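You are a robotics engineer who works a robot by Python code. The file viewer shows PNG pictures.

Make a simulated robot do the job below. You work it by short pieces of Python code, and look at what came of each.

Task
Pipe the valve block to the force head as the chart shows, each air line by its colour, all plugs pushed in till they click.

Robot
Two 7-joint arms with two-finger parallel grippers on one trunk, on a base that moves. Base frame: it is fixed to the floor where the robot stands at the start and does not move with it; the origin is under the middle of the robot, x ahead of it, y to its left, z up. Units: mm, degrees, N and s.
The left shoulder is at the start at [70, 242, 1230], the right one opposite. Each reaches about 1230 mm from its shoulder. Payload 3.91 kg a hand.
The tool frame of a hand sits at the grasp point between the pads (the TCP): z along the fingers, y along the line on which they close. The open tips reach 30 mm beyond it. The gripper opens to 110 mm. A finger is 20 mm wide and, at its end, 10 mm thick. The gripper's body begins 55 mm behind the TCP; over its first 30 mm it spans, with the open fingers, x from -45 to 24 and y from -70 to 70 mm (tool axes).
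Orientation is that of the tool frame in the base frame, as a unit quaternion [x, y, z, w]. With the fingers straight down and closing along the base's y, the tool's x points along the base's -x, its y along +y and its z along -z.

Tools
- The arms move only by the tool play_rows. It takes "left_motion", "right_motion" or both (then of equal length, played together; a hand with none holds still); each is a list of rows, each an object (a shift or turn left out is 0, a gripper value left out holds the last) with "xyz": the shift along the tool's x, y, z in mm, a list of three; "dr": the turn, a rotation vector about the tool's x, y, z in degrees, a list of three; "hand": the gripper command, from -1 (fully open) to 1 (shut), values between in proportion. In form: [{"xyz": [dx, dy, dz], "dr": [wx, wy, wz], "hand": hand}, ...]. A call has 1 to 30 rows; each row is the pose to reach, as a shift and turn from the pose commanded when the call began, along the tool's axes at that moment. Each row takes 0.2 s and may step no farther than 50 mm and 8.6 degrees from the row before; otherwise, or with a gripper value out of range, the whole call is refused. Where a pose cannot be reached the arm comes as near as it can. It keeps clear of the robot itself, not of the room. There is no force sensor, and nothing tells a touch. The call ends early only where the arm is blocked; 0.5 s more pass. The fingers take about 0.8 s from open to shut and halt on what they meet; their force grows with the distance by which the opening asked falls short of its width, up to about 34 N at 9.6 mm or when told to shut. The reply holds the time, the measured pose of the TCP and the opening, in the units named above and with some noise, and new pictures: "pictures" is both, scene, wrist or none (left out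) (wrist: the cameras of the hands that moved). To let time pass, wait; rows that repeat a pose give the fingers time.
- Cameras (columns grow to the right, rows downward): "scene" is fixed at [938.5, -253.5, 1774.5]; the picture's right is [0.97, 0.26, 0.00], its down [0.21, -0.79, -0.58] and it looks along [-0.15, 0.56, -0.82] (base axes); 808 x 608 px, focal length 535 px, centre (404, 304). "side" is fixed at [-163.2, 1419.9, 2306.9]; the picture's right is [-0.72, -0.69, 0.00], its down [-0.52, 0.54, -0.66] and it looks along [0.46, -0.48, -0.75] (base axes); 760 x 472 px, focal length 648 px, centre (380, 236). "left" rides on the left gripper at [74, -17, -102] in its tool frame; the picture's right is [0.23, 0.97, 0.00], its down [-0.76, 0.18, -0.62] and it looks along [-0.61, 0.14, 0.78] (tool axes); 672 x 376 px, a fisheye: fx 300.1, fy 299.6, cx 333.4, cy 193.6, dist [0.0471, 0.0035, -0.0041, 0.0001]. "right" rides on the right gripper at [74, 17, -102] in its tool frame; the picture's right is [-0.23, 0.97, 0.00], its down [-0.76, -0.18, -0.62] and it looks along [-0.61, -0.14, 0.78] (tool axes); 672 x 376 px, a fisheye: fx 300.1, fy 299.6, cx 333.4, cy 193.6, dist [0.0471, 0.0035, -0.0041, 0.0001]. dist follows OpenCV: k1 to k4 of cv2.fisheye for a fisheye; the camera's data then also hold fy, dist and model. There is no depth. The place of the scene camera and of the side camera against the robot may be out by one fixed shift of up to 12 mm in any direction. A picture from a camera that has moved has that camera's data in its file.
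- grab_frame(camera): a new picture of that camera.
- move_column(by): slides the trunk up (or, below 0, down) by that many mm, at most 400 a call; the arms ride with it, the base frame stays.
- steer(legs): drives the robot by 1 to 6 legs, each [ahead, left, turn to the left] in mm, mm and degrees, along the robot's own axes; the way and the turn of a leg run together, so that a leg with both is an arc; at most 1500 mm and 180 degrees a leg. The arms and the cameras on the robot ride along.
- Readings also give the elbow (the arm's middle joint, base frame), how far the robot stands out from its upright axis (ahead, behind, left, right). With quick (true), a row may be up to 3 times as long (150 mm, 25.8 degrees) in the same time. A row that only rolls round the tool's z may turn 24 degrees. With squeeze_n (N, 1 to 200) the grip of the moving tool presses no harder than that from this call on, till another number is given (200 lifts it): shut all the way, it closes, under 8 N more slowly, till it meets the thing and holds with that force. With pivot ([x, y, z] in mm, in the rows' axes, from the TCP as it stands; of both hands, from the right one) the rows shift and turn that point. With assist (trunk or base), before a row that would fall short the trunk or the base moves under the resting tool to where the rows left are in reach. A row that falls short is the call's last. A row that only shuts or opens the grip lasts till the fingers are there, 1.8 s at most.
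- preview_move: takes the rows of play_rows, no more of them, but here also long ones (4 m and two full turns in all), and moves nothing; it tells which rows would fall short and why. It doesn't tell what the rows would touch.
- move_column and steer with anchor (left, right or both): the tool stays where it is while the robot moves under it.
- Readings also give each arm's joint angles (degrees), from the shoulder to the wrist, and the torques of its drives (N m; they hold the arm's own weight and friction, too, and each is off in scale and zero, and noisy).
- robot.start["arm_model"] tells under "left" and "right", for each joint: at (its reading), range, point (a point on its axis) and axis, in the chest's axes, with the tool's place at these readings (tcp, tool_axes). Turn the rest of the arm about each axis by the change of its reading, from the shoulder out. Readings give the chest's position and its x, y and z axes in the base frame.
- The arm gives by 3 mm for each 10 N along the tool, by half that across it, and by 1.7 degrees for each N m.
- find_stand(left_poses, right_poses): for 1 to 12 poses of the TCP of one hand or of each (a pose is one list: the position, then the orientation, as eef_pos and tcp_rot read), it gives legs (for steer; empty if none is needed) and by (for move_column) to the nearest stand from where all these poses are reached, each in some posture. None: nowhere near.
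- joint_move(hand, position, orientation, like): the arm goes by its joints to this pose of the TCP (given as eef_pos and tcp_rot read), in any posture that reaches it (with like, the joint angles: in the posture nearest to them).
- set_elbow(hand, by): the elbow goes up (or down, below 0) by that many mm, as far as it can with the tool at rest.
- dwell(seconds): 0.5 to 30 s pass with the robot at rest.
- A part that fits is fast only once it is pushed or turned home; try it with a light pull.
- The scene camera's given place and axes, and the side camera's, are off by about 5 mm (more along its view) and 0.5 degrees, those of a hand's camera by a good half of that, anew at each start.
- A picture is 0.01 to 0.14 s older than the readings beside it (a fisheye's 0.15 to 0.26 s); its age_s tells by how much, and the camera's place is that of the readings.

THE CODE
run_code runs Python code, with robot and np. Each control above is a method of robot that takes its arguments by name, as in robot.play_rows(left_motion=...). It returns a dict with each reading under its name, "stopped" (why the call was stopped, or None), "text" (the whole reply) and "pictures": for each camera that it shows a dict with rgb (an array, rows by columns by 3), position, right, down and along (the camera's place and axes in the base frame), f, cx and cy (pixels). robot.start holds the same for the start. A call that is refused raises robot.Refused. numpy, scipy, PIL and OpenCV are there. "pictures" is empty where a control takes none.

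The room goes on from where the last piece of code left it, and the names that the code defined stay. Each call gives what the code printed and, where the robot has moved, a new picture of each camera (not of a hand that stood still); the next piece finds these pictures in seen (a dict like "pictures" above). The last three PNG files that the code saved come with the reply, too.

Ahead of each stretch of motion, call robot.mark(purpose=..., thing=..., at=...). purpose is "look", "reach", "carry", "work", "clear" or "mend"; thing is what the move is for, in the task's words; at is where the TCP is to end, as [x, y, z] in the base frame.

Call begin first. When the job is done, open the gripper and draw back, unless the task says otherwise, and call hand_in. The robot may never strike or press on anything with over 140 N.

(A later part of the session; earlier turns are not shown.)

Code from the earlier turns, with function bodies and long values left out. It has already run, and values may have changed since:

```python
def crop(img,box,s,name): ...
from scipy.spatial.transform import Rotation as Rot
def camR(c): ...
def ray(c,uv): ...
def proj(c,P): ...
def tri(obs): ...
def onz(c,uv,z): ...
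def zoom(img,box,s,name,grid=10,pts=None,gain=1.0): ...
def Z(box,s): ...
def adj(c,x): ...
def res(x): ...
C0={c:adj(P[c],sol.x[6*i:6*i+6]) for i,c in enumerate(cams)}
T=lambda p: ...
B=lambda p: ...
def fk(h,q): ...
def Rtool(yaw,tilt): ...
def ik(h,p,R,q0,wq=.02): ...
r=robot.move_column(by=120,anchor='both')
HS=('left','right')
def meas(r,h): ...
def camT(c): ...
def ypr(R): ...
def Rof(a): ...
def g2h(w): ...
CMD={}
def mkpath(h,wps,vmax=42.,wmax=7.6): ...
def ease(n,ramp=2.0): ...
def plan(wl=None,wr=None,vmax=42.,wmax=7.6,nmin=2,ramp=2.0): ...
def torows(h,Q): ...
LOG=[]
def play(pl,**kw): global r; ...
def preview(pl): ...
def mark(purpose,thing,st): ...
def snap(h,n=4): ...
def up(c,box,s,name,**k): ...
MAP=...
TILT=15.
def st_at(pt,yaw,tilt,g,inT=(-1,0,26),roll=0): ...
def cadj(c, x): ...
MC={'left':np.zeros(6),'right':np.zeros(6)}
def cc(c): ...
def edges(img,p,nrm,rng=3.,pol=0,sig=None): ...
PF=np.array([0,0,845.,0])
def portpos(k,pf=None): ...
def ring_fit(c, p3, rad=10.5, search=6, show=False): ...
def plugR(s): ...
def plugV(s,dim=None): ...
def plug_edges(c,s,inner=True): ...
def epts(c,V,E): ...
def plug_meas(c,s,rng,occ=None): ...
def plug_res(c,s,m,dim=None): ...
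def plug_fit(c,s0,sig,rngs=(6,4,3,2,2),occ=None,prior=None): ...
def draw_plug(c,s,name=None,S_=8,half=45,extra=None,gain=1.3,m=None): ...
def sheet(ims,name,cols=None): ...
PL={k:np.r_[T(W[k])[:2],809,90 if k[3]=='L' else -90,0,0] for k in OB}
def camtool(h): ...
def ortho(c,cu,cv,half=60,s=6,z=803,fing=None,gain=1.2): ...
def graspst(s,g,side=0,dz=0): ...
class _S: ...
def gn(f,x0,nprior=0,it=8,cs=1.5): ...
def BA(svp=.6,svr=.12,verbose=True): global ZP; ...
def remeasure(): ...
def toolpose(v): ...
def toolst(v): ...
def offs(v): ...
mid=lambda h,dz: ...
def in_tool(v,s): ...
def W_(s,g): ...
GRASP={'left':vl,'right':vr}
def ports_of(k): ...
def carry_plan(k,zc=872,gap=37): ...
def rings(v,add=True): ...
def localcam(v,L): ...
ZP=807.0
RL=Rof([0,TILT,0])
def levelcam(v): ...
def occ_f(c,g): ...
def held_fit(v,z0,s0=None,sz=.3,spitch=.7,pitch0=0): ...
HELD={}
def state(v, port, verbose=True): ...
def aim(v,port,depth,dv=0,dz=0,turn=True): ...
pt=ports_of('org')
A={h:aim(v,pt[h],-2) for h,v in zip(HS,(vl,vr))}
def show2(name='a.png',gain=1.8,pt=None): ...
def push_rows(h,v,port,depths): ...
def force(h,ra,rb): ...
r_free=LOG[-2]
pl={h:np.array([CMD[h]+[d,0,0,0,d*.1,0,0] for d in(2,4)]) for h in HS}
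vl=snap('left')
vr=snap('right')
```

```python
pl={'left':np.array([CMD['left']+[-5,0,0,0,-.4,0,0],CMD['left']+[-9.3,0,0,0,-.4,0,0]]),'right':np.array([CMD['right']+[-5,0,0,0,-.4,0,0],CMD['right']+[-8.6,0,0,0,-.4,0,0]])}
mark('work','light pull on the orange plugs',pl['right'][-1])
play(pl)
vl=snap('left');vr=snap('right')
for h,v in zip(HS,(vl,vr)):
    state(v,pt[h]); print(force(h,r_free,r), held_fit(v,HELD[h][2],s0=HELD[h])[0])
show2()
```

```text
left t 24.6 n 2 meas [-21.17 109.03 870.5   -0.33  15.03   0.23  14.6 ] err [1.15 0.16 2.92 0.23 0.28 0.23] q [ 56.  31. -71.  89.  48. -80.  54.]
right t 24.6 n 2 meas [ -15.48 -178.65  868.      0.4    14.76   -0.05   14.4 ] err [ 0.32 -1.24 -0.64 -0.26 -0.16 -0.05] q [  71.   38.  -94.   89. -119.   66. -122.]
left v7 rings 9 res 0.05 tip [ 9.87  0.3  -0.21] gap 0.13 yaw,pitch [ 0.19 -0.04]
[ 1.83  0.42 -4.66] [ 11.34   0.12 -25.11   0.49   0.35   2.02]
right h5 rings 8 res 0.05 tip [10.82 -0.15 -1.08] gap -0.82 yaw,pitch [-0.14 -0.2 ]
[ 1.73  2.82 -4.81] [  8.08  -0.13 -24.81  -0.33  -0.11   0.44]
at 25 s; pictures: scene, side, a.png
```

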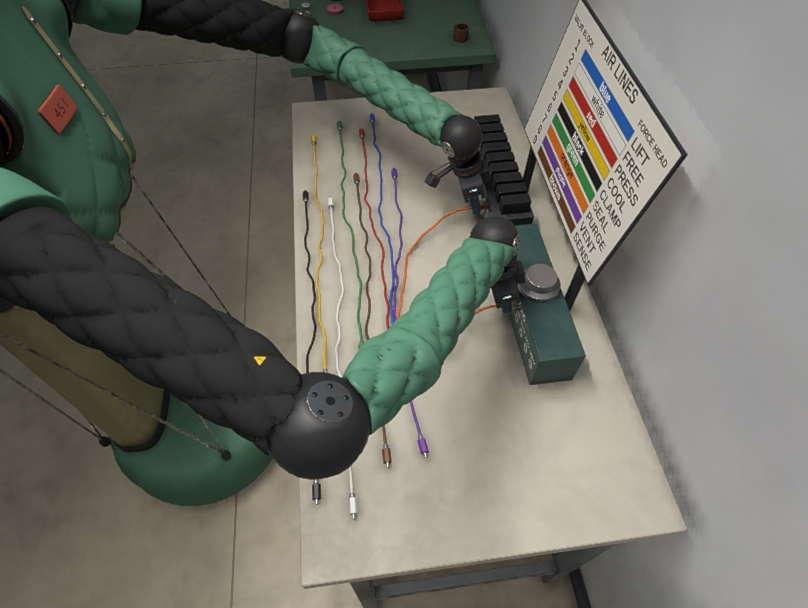

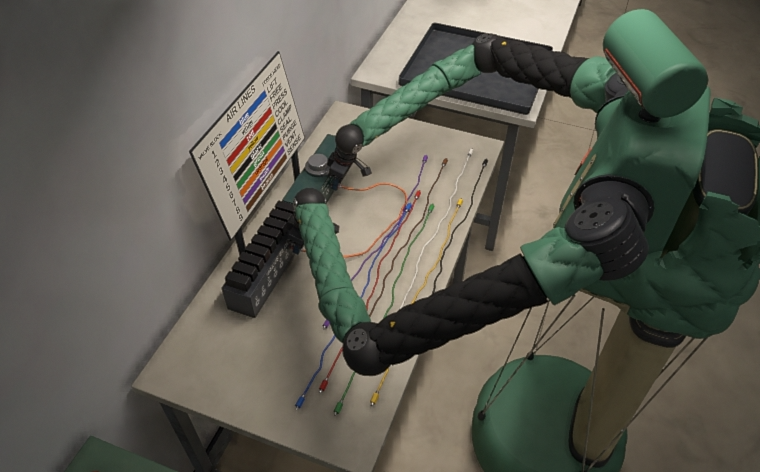

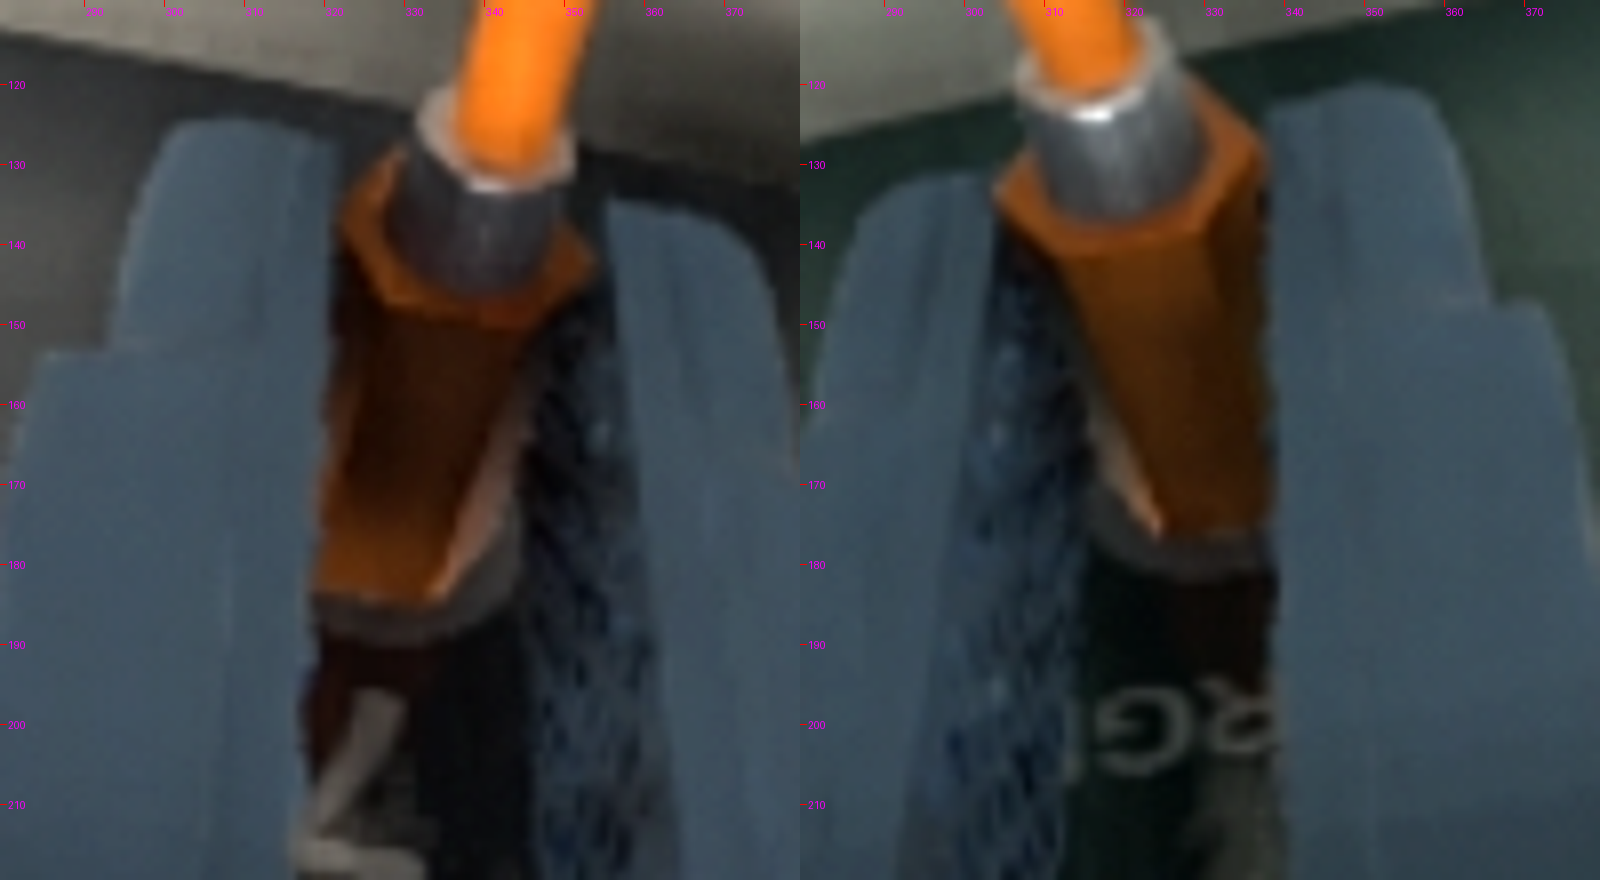

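```python
pl={h:np.array([CMD[h]+[-2.2,0,0,0,0,0,0]]) for h in HS}
mark('work','light pull on the orange plugs',pl['right'][-1])
play(pl)
vl=snap('left');vr=snap('right')
for h,v in zip(HS,(vl,vr)):
    state(v,pt[h]); print(force(h,r_free,r), held_fit(v,HELD[h][2],s0=HELD[h])[0],r[h+'_joint torques'],r_free[h+'_joint torques'])
vs=snap('scene');vd=snap('side')
def fixcam(v):
    c=camT(C0[v['hand']]);c['rgb']=v['rgb'];return c
def top(v,name,**k): ortho(fixcam(v),-250,0,half=680,s=1.3,**k).crop((0,500,1768,1250)).save(name)
top(vs,'a.png');top(vd,'b.png')
```

```text
left t 24.9 n 1 meas [-21.91 108.8  869.8   -0.3   15.6    0.12  14.6 ] err [ 2.6  -0.08  2.22  0.26  0.85  0.12] q [ 56.  31. -71.  89.  48. -80.  54.]
right t 24.9 n 1 meas [ -16.94 -180.1   869.4     0.28   15.12    0.01   14.4 ] err [ 1.06 -2.69  0.76 -0.38  0.19  0.01] q [  72.   38.  -94.   90. -119.   66. -121.]
left v7 rings 9 res 0.06 tip [ 9.76  0.32 -0.2 ] gap 0.24 yaw,pitch [0.08 0.54]
[-10.82  -1.98  -5.15] [ 11.4    0.04 -25.12   0.64   0.33   1.33] [55.9, 9.37, 8.43, 6.47, 1.82, -0.26, -0.37] [64.91, 11.75, 13.04, 5.56, -0.6, 0.69, -0.44]
right h5 rings 8 res 0.03 tip [10.56 -0.21 -1.05] gap -0.56 yaw,pitch [-0.04  0.15]
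[-7.18  1.55  0.77] [  8.28  -0.04 -24.81  -0.33  -0.05   0.97] [44.62, 2.39, 16.74, 8.02, 1.25, 0.38, 0.15] [45.2, 6.13, 17.77, 7.31, -0.45, -0.04, 0.16]
at 25 s; pictures: scene, side, a.png, b.png
```

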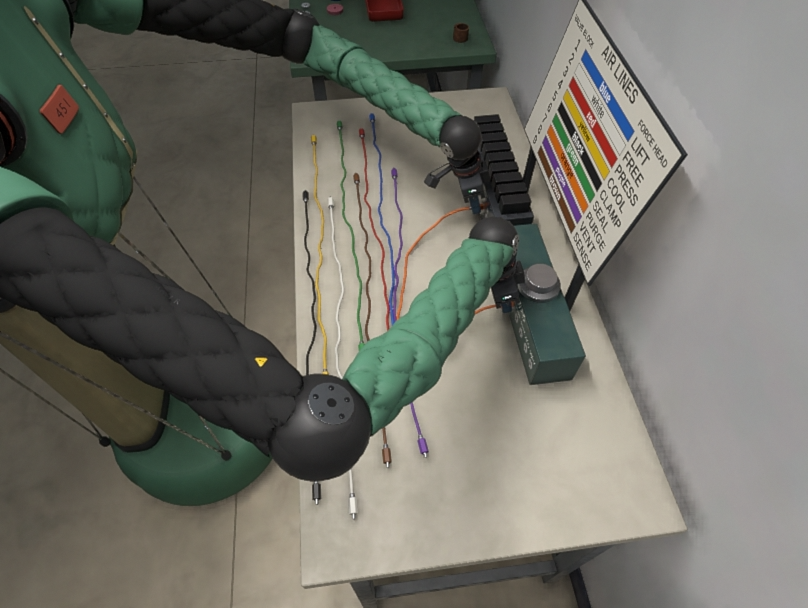

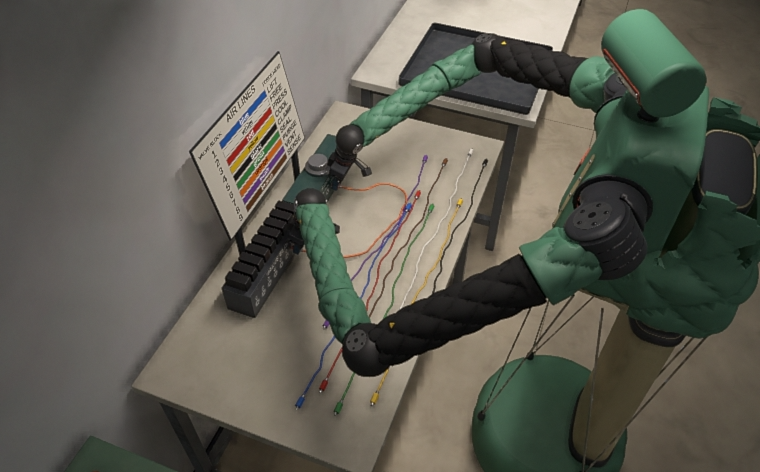

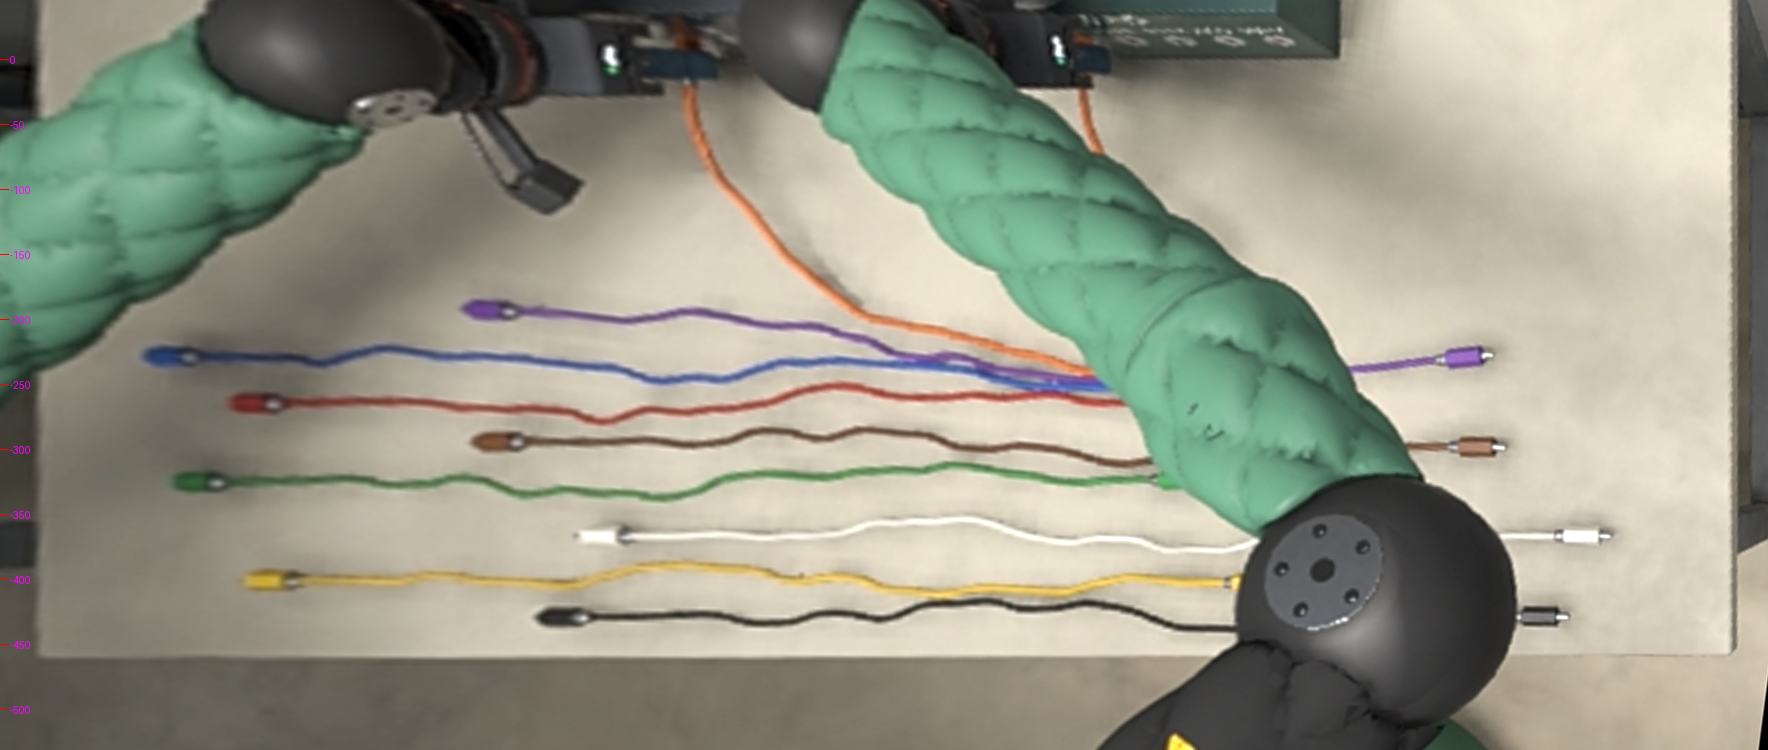

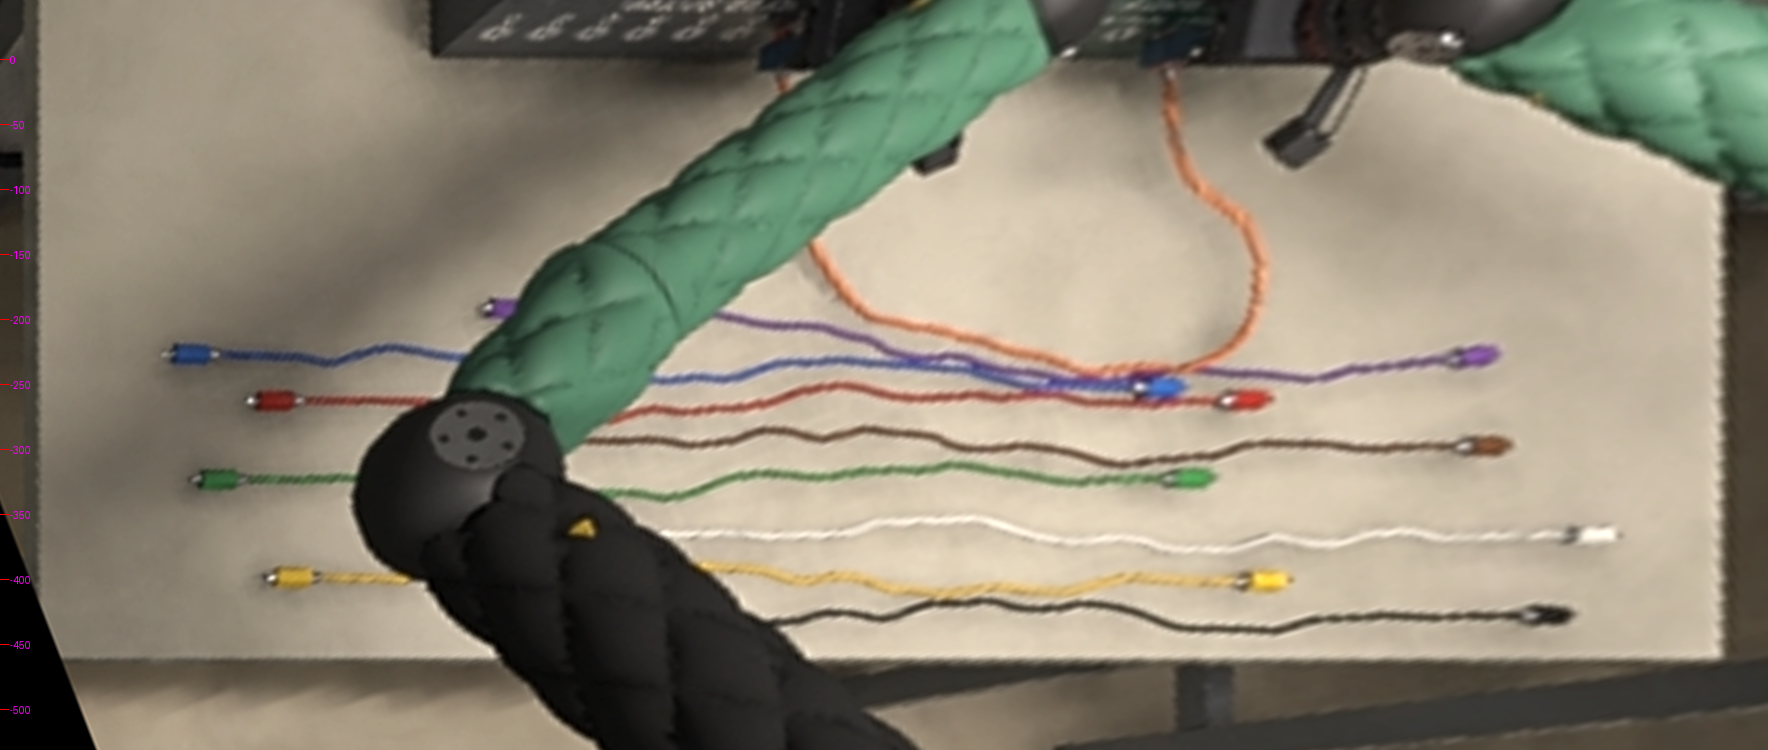

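```python
OFF={'left':np.array([-.8,-.3,2.2,0,0,0]),'right':np.array([-1.8,-1.8,.5,0,0,0])}
OPEN=25.
def graspst(s,g,side=0,dz=0): return st_at(s[:3]+plugR(np.r_[s[:4],0,0])@[-2.8,side,dz],s[3],TILT,g,inT=(0,0,26))
def pre_plan(tg,up=42):
    w={}
    for h in tg:
        c=W_(CMD[h],OPEN); sg=1 if h=='left' else -1
        end=graspst(tg[h],OPEN,dz=up); end[:6]-=OFF[h]
        w1=c+[-12,0,32,0,0,0,0]
        m=(w1+end)/2; m[2]=max(w1[2],end[2])+12; m[3]=c[3]+(end[3]-c[3])*.45
        w[h]=[w1,m,end]
    return w
def release_and_go(kold,knew,tg,go=True):
    w=pre_plan(tg); pl=plan(w['left'],w['right'],vmax=42,wmax=7.6)
    for h in pl: pl[h][:,6]=OPEN
    x=robot.preview_move(**{h+'_motion':torows(h,Q) for h,Q in pl.items()}); print(x['text'])
    if 'every row is in reach' not in x['text'] or not go: return False
    mark('clear',f'let go of the {MAP[kold][0]} plugs',CMD['right'])
    play({h:np.array([W_(CMD[h],OPEN)]) for h in HS})
    mark('reach',f'{MAP[knew][0]} air line',w['right'][-1])
    play(pl); return True
def look_pre(k,tg,seed={},name='a.png',hs=HS):
    global vl,vr
    out={};ims=[];ors=[]
    for h in hs:
        v=snap(h); c=cc(v); s0=tg[h].copy(); s0[2]=ZP
        if h=='left': vl=v
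        else: vr=v
        if h in seed: s0[:3]=onz(c,seed[h],ZP)
        best=None
        for du in(-3,0,3):
          for dv in(-3,0,3):
            s,m,e=plug_fit(c,s0+[du,dv,0,0,0,0],np.array([8,8,.05,8,.1,.1]),rngs=(5,3,2,1.5))
            sc=np.sum(m[3]*np.exp(-(plug_res(c,s,m)/m[3]/.5)**2))
            if best is None or sc>best[0]: best=(sc,s,m,e)
        sc,s,m,e=best; print(h,'plug',s,'score',round(sc,1),round(e,2),'offs',*offs(v)); out[h]=(s,v)
        ims.append(draw_plug(c,s,m=m,S_=6,half=45)); ors.append(ortho(c,*s[:2],half=45,fing=graspst(s,23)))
    sheet(ims+ors,name,len(hs)); return out
tg={'left':PL['purL'].copy(),'right':np.array([-226,-448,ZP,-86,0,0.])}
if release_and_go('org','pur',tg): PG=look_pre('pur',tg)
```

```text
every row is in reach
left t 26.5 n 1 meas [-25.4  107.43 869.    -0.81  14.89   0.2   24.6 ] err [-0.88 -1.45  1.42 -0.25  0.14  0.2 ] q [ 56.  31. -71.  89.  48. -80.  54.]
right t 26.5 n 1 meas [ -20.62 -178.26  869.1     0.27   14.79    0.08   24.4 ] err [-2.62 -0.85  0.46 -0.39 -0.14  0.08] q [  71.   38.  -94.   90. -119.   66. -121.]
left t 30.1 n 15 meas [-191.42  284.03  875.3    87.4    14.93   -0.05   24.6 ] err [-1.22 -0.69  3.39 -0.02 -0.07 -0.05] q [  38.   45.  -55.  108.   46. -105.  136.]
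right t 30.1 n 15 meas [-228.73 -439.89  874.8   -85.92   14.92   -0.09   24.4 ] err [-3.87 -3.19  1.19  0.08 -0.08 -0.09] q [  63.   65.  -89.  111. -121.   83.  -43.]
left plug [-190.67  293.86  807.     87.18   -0.01   -0.01] score 28.8 0.21 offs [-2.7  -1.1   3.17 -0.01 -0.1  -0.08] [-1.22 -0.69  3.39 -0.02 -0.07 -0.05]
right plug [-223.98 -446.75  807.    -83.79   -0.01    0.  ] score 28.6 0.23 offs [-4.3  -2.07  1.22  0.02 -0.12 -0.1 ] [-3.87 -3.19  1.19  0.08 -0.08 -0.09]
at 30 s; pictures: scene, right, left, side, a.png
```

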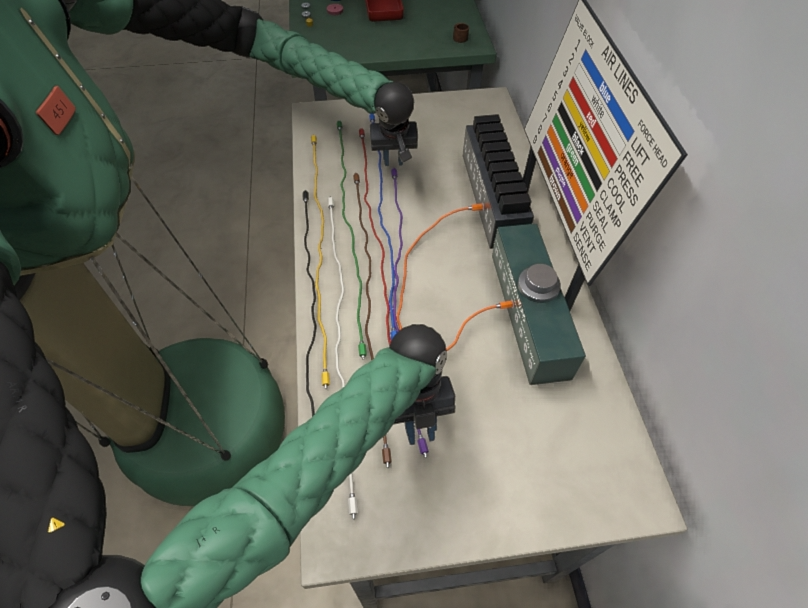

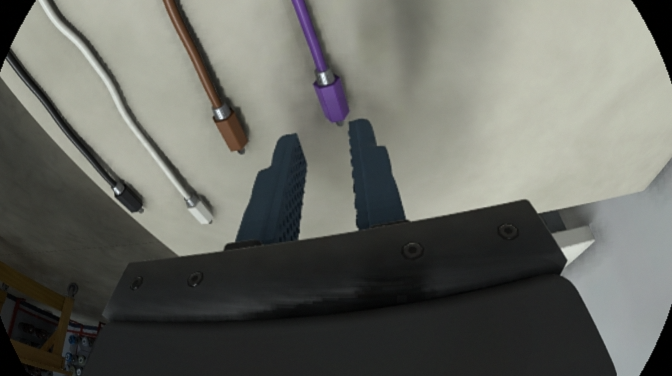

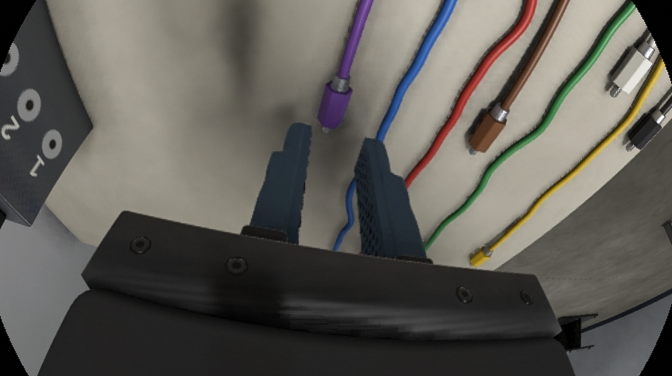

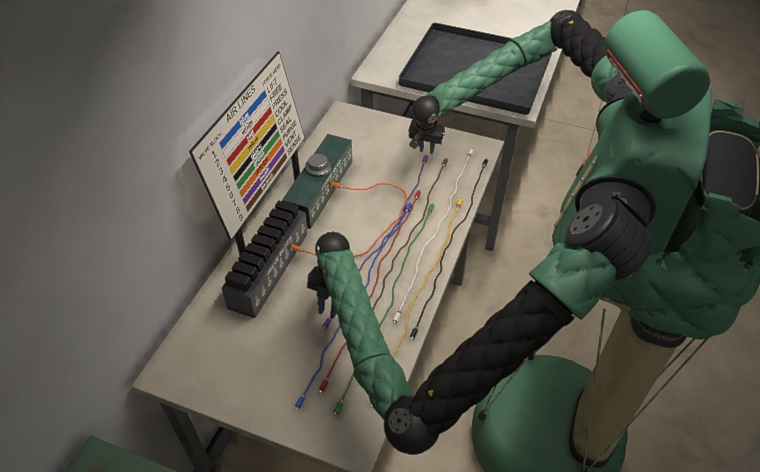

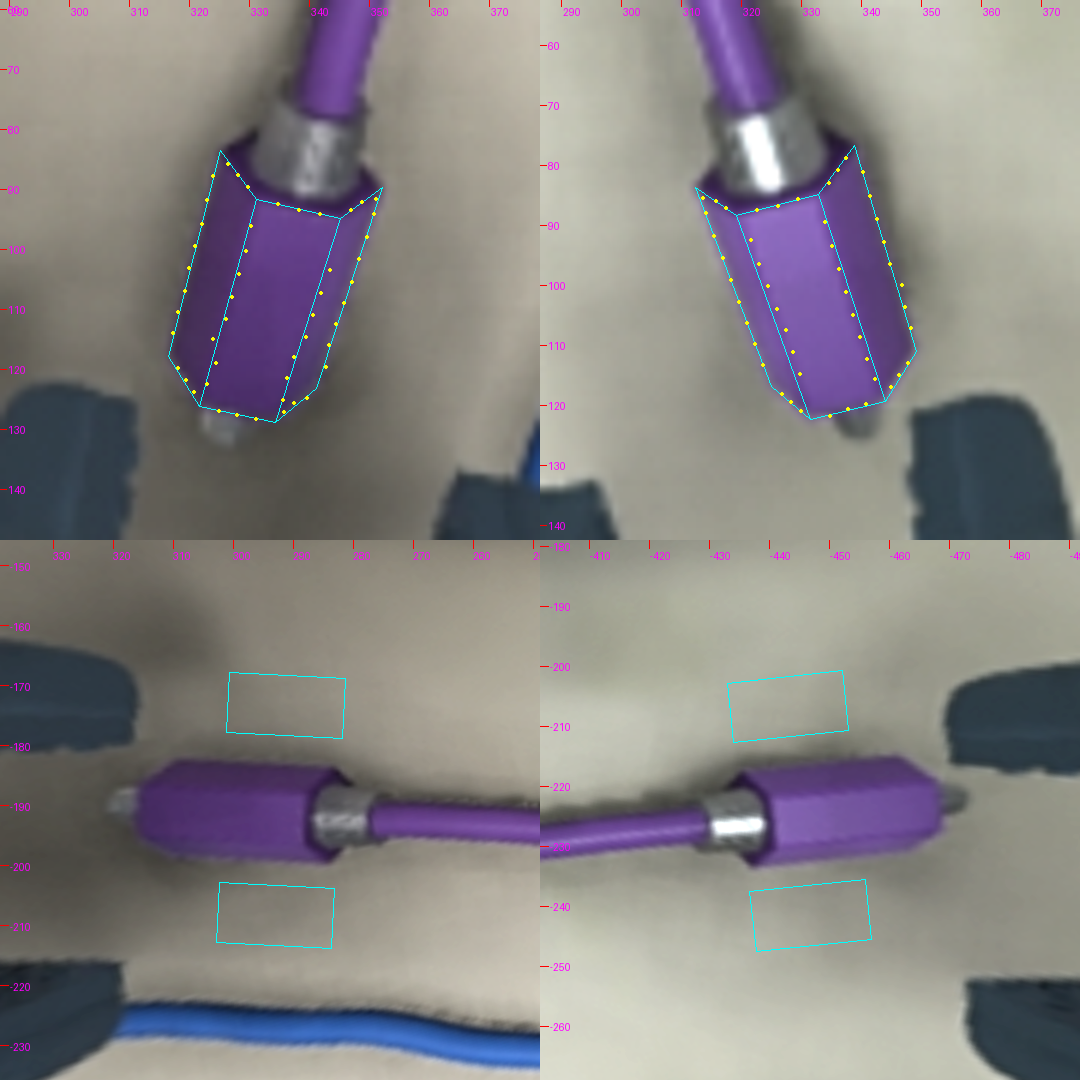

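```python
def grasp(k,PG,side={},g=OPEN,dz=0.,close=True):
    global vl,vr
    G={}
    for h,(s,v) in PG.items():
        o1,o2=offs(v); o=o1.copy(); o[2:]=(o1[2:]+o2[2:])/2
        G[h]=graspst(s,g,side=side.get(h,0),dz=dz); G[h][:6]-=o
    wp={h:[G[h]+[0,0,16,0,0,0,0],G[h]] for h in G}
    pl=plan(wp.get('left'),wp.get('right'),vmax=14,nmin=4)
    if close:
        for h in pl:
            e=G[h].copy()
            if h in side: e[:3]-=Rof(e[3:6])[:,1]*side[h]
            pl[h]=np.r_[pl[h],[G[h],W_(e,0)]]
    mark('reach',f'{MAP[k][0]} air line',G[list(G)[-1]])
    play(pl)
    if close: after_grasp(list(G))
def after_grasp(hs=HS):
    global vl,vr
    ims=[]
    for h in hs:
        v=snap(h); GRASP[h]=v
        if h=='left': vl=v
        else: vr=v
        zt=(toolst(v)[2]+v['meas'][0][2])/2; tl=(toolst(v)[4]+ypr(v['meas'][1])[1])/2
        s,m,e,c=held_fit(v,ZP-zt+ZB[h],pitch0=TILT-tl); print(h,'tcp z',round(zt,2),'held',s,round(e,2),len(m[0])); HELD[h]=s
        ims.append(draw_plug(c,s,m=m,gain=1.6,half=45,S_=7))
    sheet(ims,'a.png')
ZB={'left':.4,'right':.8}
grasp('pur',PG)
```

```text
left t 32.4 n 8 meas [-189.27  282.7   831.     87.39   15.02    0.02   14.1 ] err [-0.82 -2.73  2.17  0.19 -0.07 -0.05] q [  37.   44.  -57.  105.   43. -101.  135.]
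right t 32.4 n 8 meas [-223.93 -436.89  830.7   -83.86   14.67    0.04   14.6 ] err [-3.22 -1.69 -0.21 -0.02 -0.42 -0.06] q [  60.   63.  -90.  107. -123.   79.  -44.]
left tcp z 830.74 held [  8.95  -0.22 -23.37   0.22  -0.14   0.18] 0.16 17
right tcp z 831.0 held [  8.89   0.26 -23.2    0.14   0.41  -0.47] 0.17 14
at 32 s; pictures: scene, right, left, side, a.png
```

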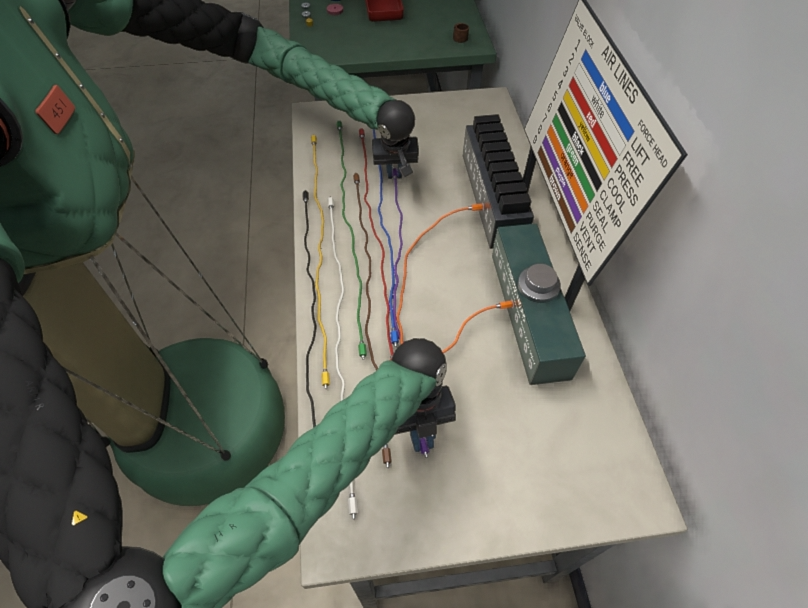

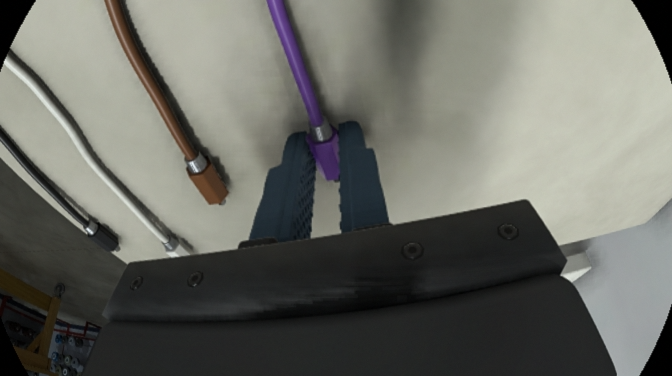

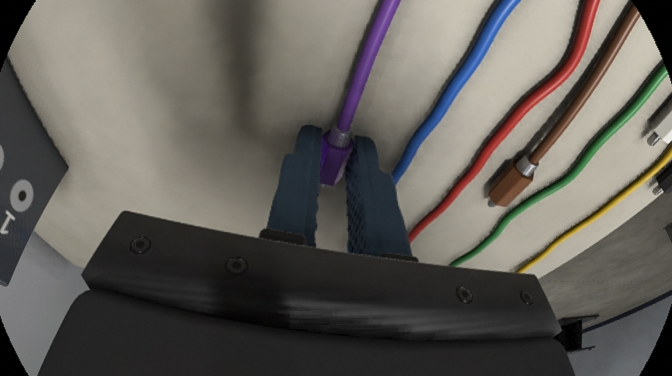

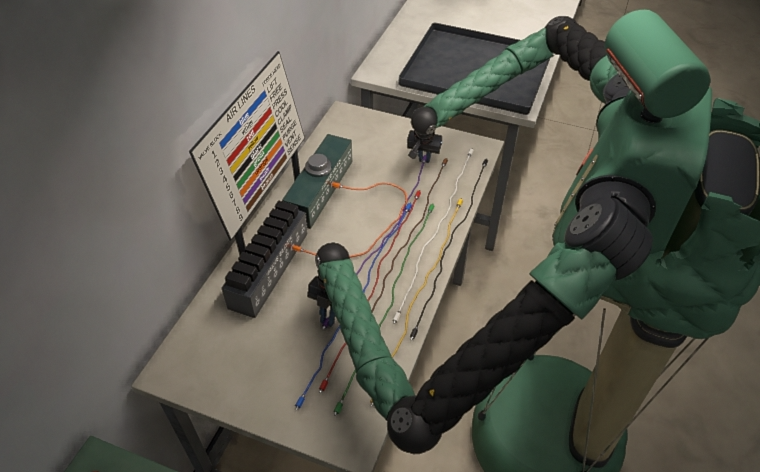

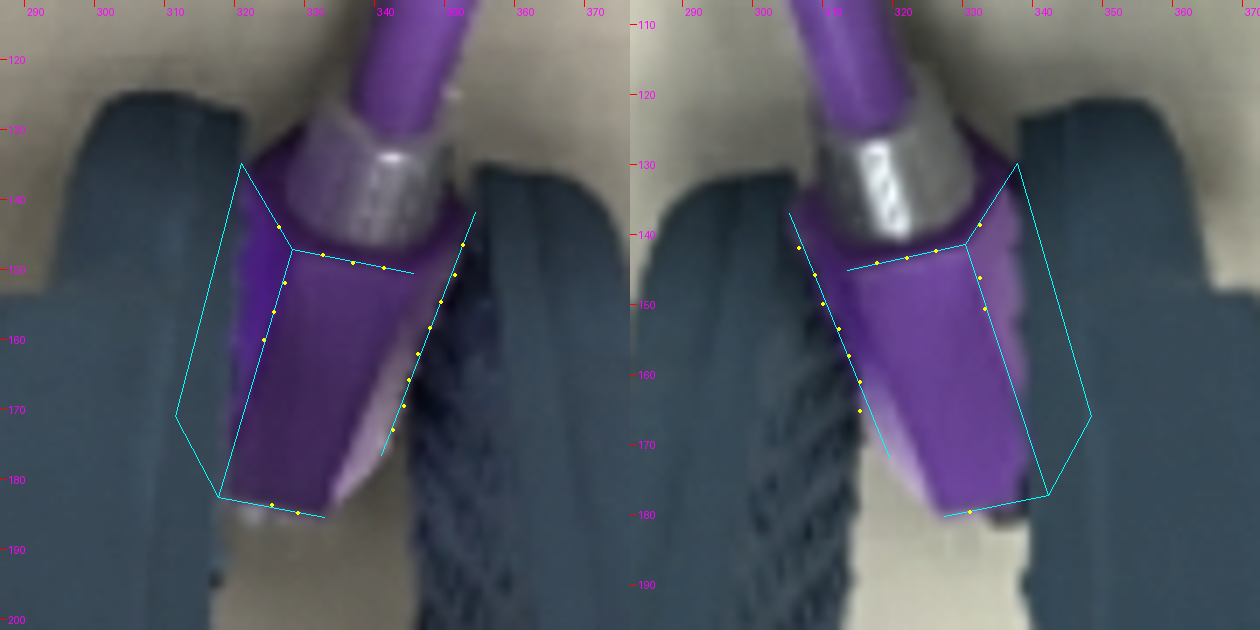

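```python
OFFP={'left':np.array([-.8,.6,2.7,0.1,.3,0]),'right':np.array([-2.2,-2.7,.9,-.25,-.1,0])}
def end_state(h,port,tipgap=5):
    s=HELD[h]; a=np.array([PF[3]-s[3],TILT-s[4],0]); Rw=Rof(a)@RL.T
    p=portpos(port)+[-tipgap,0,0]-Rw@(s[:3]+23*plugR(s)[:,0])
    e=np.r_[p,a,0]; e[:6]-=OFFP[h]; return e
def carry(k,hi=130,u2=-135,go=True,f2=.45):
    global vl,vr,r_free,pt
    pt=ports_of(k); w={}; E={h:end_state(h,pt[h]) for h in HS}
    mid0=(CMD['left'][1]+CMD['right'][1])/2; mid1=(E['left'][1]+E['right'][1])/2
    h0=(CMD['left'][1]-CMD['right'][1])/2; h1=(E['left'][1]-E['right'][1])/2
    for h in HS:
        c=CMD[h]; e=E[h]; sg=1 if h=='left' else -1
        w1=c+[3,-sg*9,hi*.5,-sg*2,0,0,0]
        w2=e.copy(); w2[0]=u2; w2[2]=831+hi; w2[1]=mid0+(mid1-mid0)*.8+sg*(h0+(h1-h0)*f2); w2[3]=c[3]*.55
        w3=e+[-30,sg*4,26,sg*5,0,0,0]
        w[h]=[w1,w2,w3,e]
    pl=plan(w['left'],w['right'],vmax=38,wmax=7.4,ramp=2.5)
    x=robot.preview_move(**{h+'_motion':torows(h,Q) for h,Q in pl.items()}); print(x['text'],len(pl['left']))
    if 'every row is in reach' not in x['text'] or not go: return pl
    mark('carry',f'{MAP[k][0]} air line to port {MAP[k][1]} and {MAP[k][3]}',E['right'])
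    play(pl); r_free=r; check()
def check(gain=1.8,hs=HS):
    global vl,vr
    ims=[]
    for h in hs:
        v=snap(h)
        if h=='left': vl=v
        else: vr=v
        s,m,e,c=held_fit(v,HELD[h][2],s0=HELD[h],pitch0=HELD[h][4]); tip,ang,_=state(v,pt[h])
        print('    home gap if centred',round(10-tip[0]-1.1*tip[2],2),'slip',s-HELD[h],'force',force(h,r_free,r))
        ims.append(draw_plug(c,HELD[h],gain=gain,half=50,S_=6))
    sheet(ims,'a.png')
def tops():
    a=ortho(fixcam(snap('scene')),-250,0,half=680,s=1.1).crop((0,420,1496,1030));b=ortho(fixcam(snap('side')),-250,0,half=680,s=1.1).crop((0,420,1496,1030));sheet([a,b],'b.png',1)
carry('pur');tops()
```

```text
every row is in reach 17
left t 37.0 n 17 meas [-33.45  72.67 869.1   -0.2   15.12   0.08  14.1 ] err [-0.29  0.3   3.19  0.    0.28  0.08] q [ 56.  29. -73.  90.  48. -80.  57.]
right t 37.0 n 17 meas [ -34.38 -321.85  868.9    -0.11   14.69    0.27   14.6 ] err [-3.7  -1.02  1.27 -0.34  0.    0.27] q [  70.   49.  -93.   92. -116.   62. -130.]
left v8 rings 11 res 0.06 tip [-5.85 -0.12 -0.18] gap 15.85 yaw,pitch [-0.07 -0.08]
    home gap if centred 16.05 slip [ 0.32 -0.11 -0.04  0.57 -0.23 -3.24] force [0. 0. 0.]
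right h9 rings 5 res 0.02 tip [-6.61  1.12 -0.43] gap 16.61 yaw,pitch [-0.01  0.01]
    home gap if centred 17.09 slip [-0.02 -0.25 -0.01 -1.55 -0.1   0.57] force [0. 0. 0.]
at 37 s; pictures: scene, right, left, side, a.png, b.png
```

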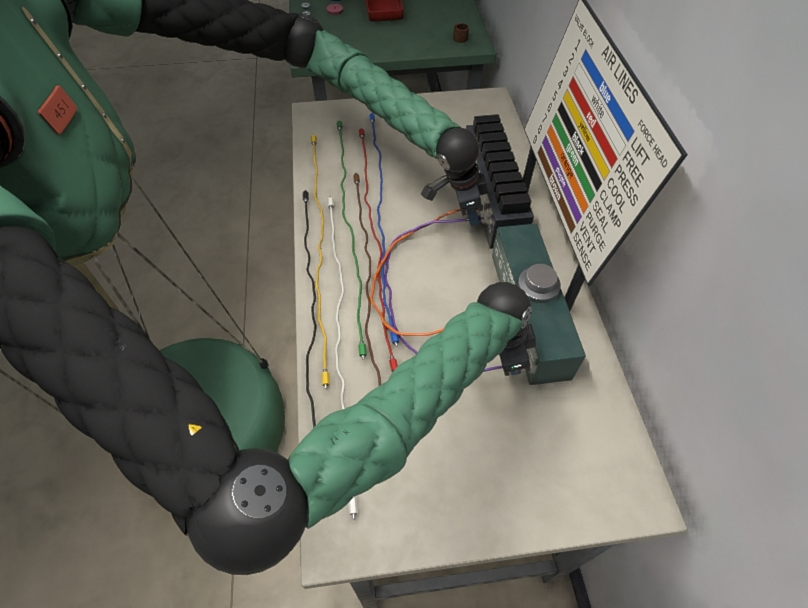

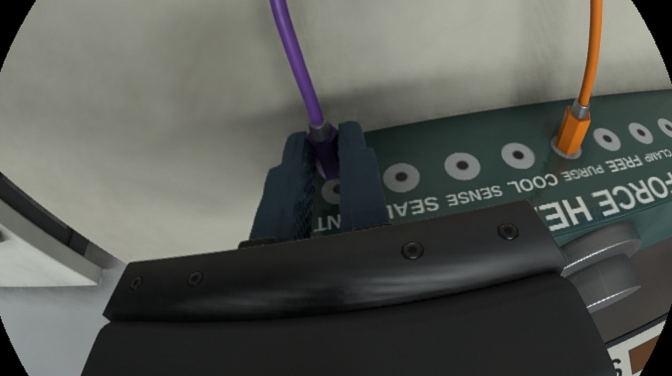

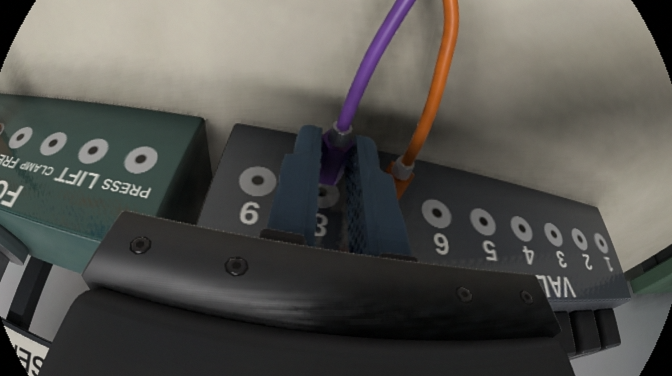

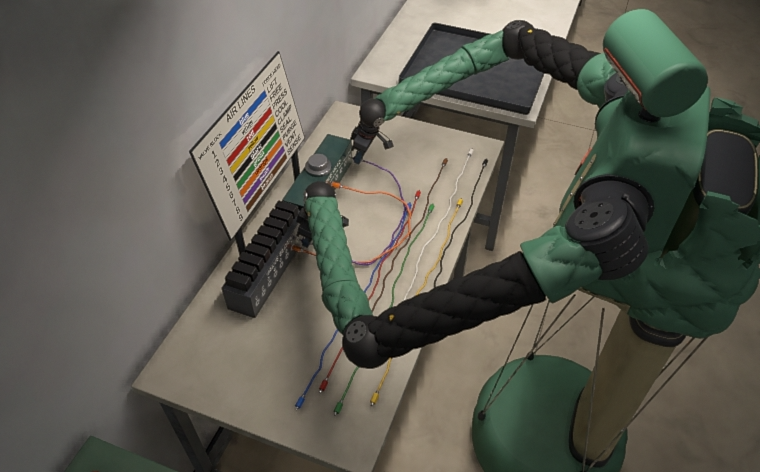

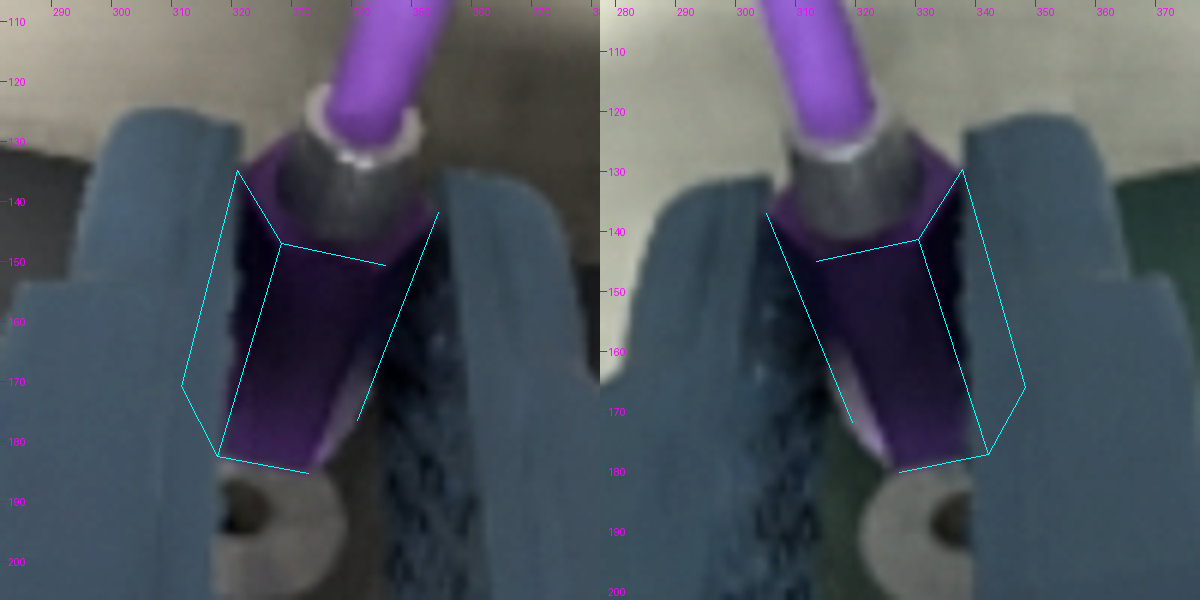

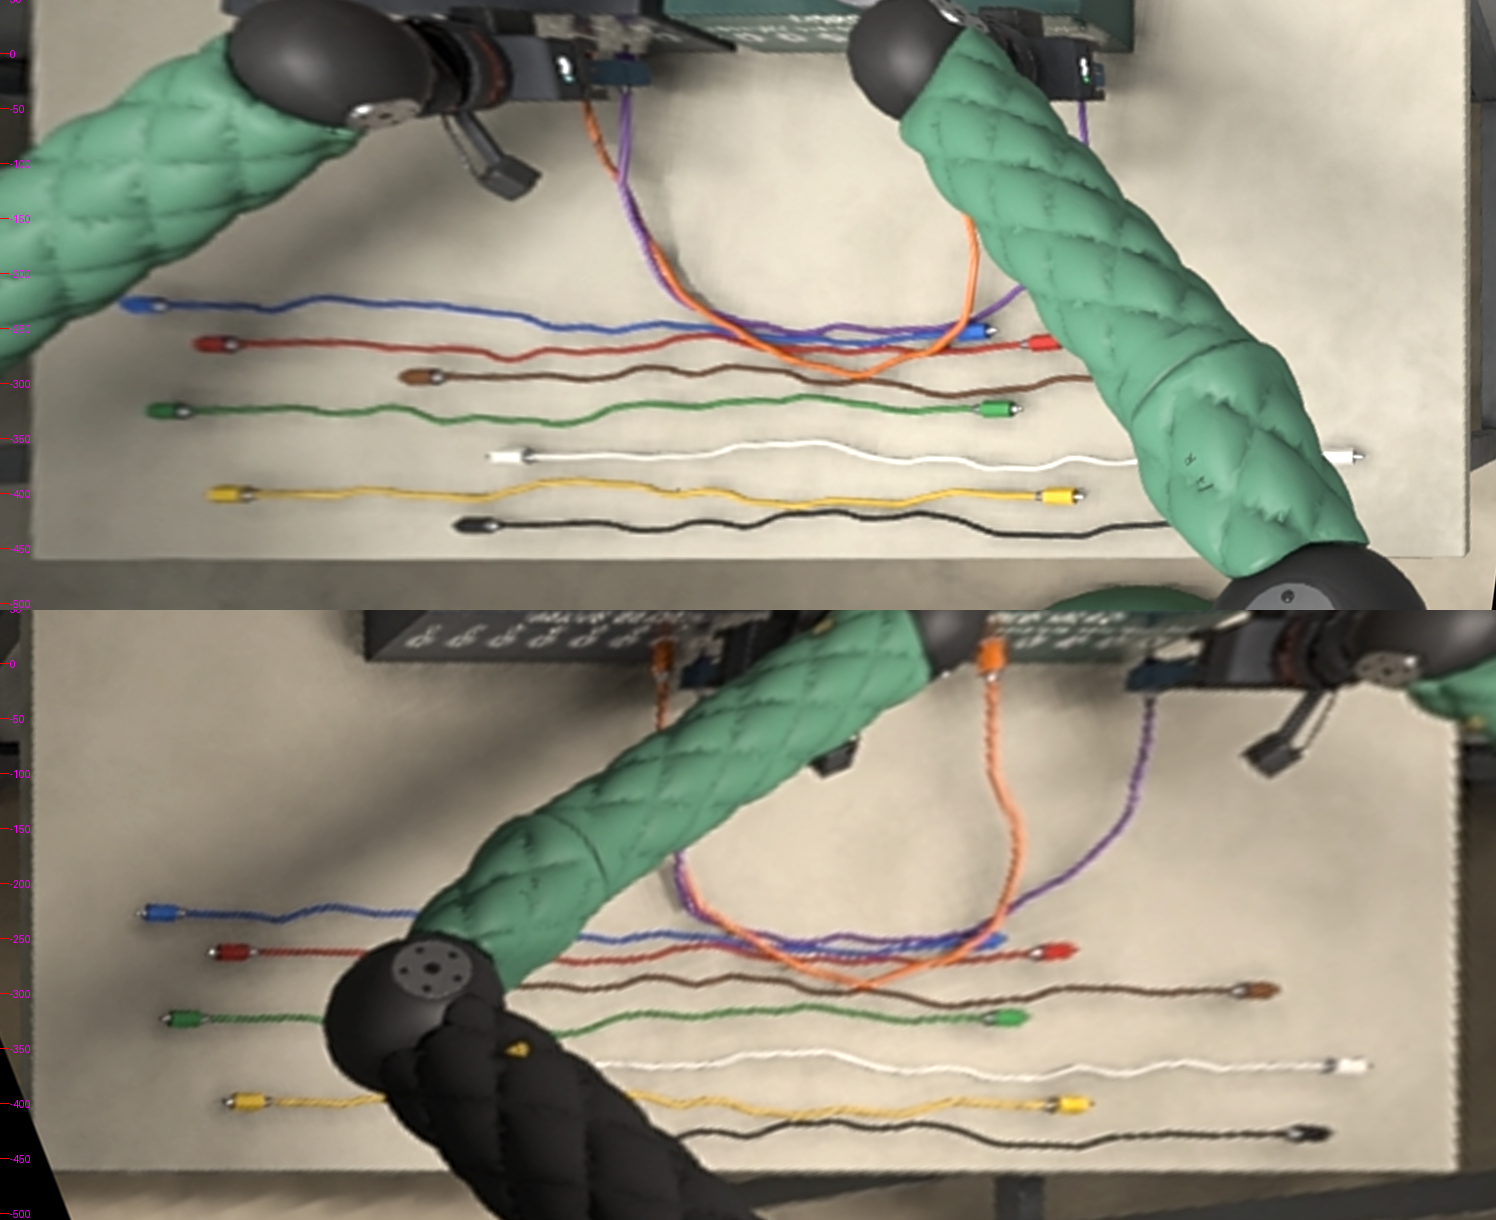

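```python
PUSH0={}
def push(k,dmax=16.8,hs=HS):
    pl={}
    for h in hs:
        v=vl if h=='left' else vr
        n=aim(v,pt[h],0); PUSH0[h]=n.copy()
        pl[h]=np.array([n+[d,0,0,0,max(0,d-10)*.06,0,0] for d in(-3,0,3.5,7,10.5,14,dmax)])
    mark('work',f'push the {MAP[k][0]} plugs in till they click',pl[hs[-1]][-1])
    play(pl); check(hs=hs)
def pull(k,d=6.,hs=HS):
    pl={h:np.array([PUSH0[h]+[x,0,0,0,0,0,0] for x in(11,d)]) for h in hs}
    mark('work',f'light pull on the {MAP[k][0]} plugs',pl[hs[-1]][-1])
    play(pl); check(hs=hs)
push('pur')
```

```text
left v8 rings 11 res 0.06 tip [-5.85 -0.12 -0.18] gap 15.85 yaw,pitch [-0.07 -0.08]
right h9 rings 5 res 0.02 tip [-6.61  1.12 -0.43] gap 16.61 yaw,pitch [-0.01  0.01]
left t 38.9 n 7 meas [-19.16  73.49 870.2   -0.    14.36   0.32  14.1 ] err [-8.62  1.04  4.16  0.14 -0.97  0.32] q [ 57.  28. -73.  86.  49. -80.  55.]
right t 38.9 n 7 meas [ -17.18 -323.42  870.1     0.12   14.      0.26   14.6 ] err [-9.92 -1.47  2.03 -0.12 -1.09  0.26] q [  70.   48.  -92.   88. -114.   62. -133.]
left v8 rings 10 res 0.05 tip [ 8.72 -0.07  0.12] gap 1.28 yaw,pitch [ 0.03 -0.7 ]
    home gap if centred 1.15 slip [0.03 0.24 0.05 0.84 0.59 2.6 ] force [30.54 -2.24 -2.53]
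right h9 rings 5 res 0.03 tip [9.45 0.26 0.48] gap 0.55 yaw,pitch [ 0.07 -0.54]
    home gap if centred 0.02 slip [ 0.08 -0.17  0.   -1.33  0.13  2.33] force [24.09  0.34 -1.65]
at 39 s; pictures: scene, right, left, side, a.png
```

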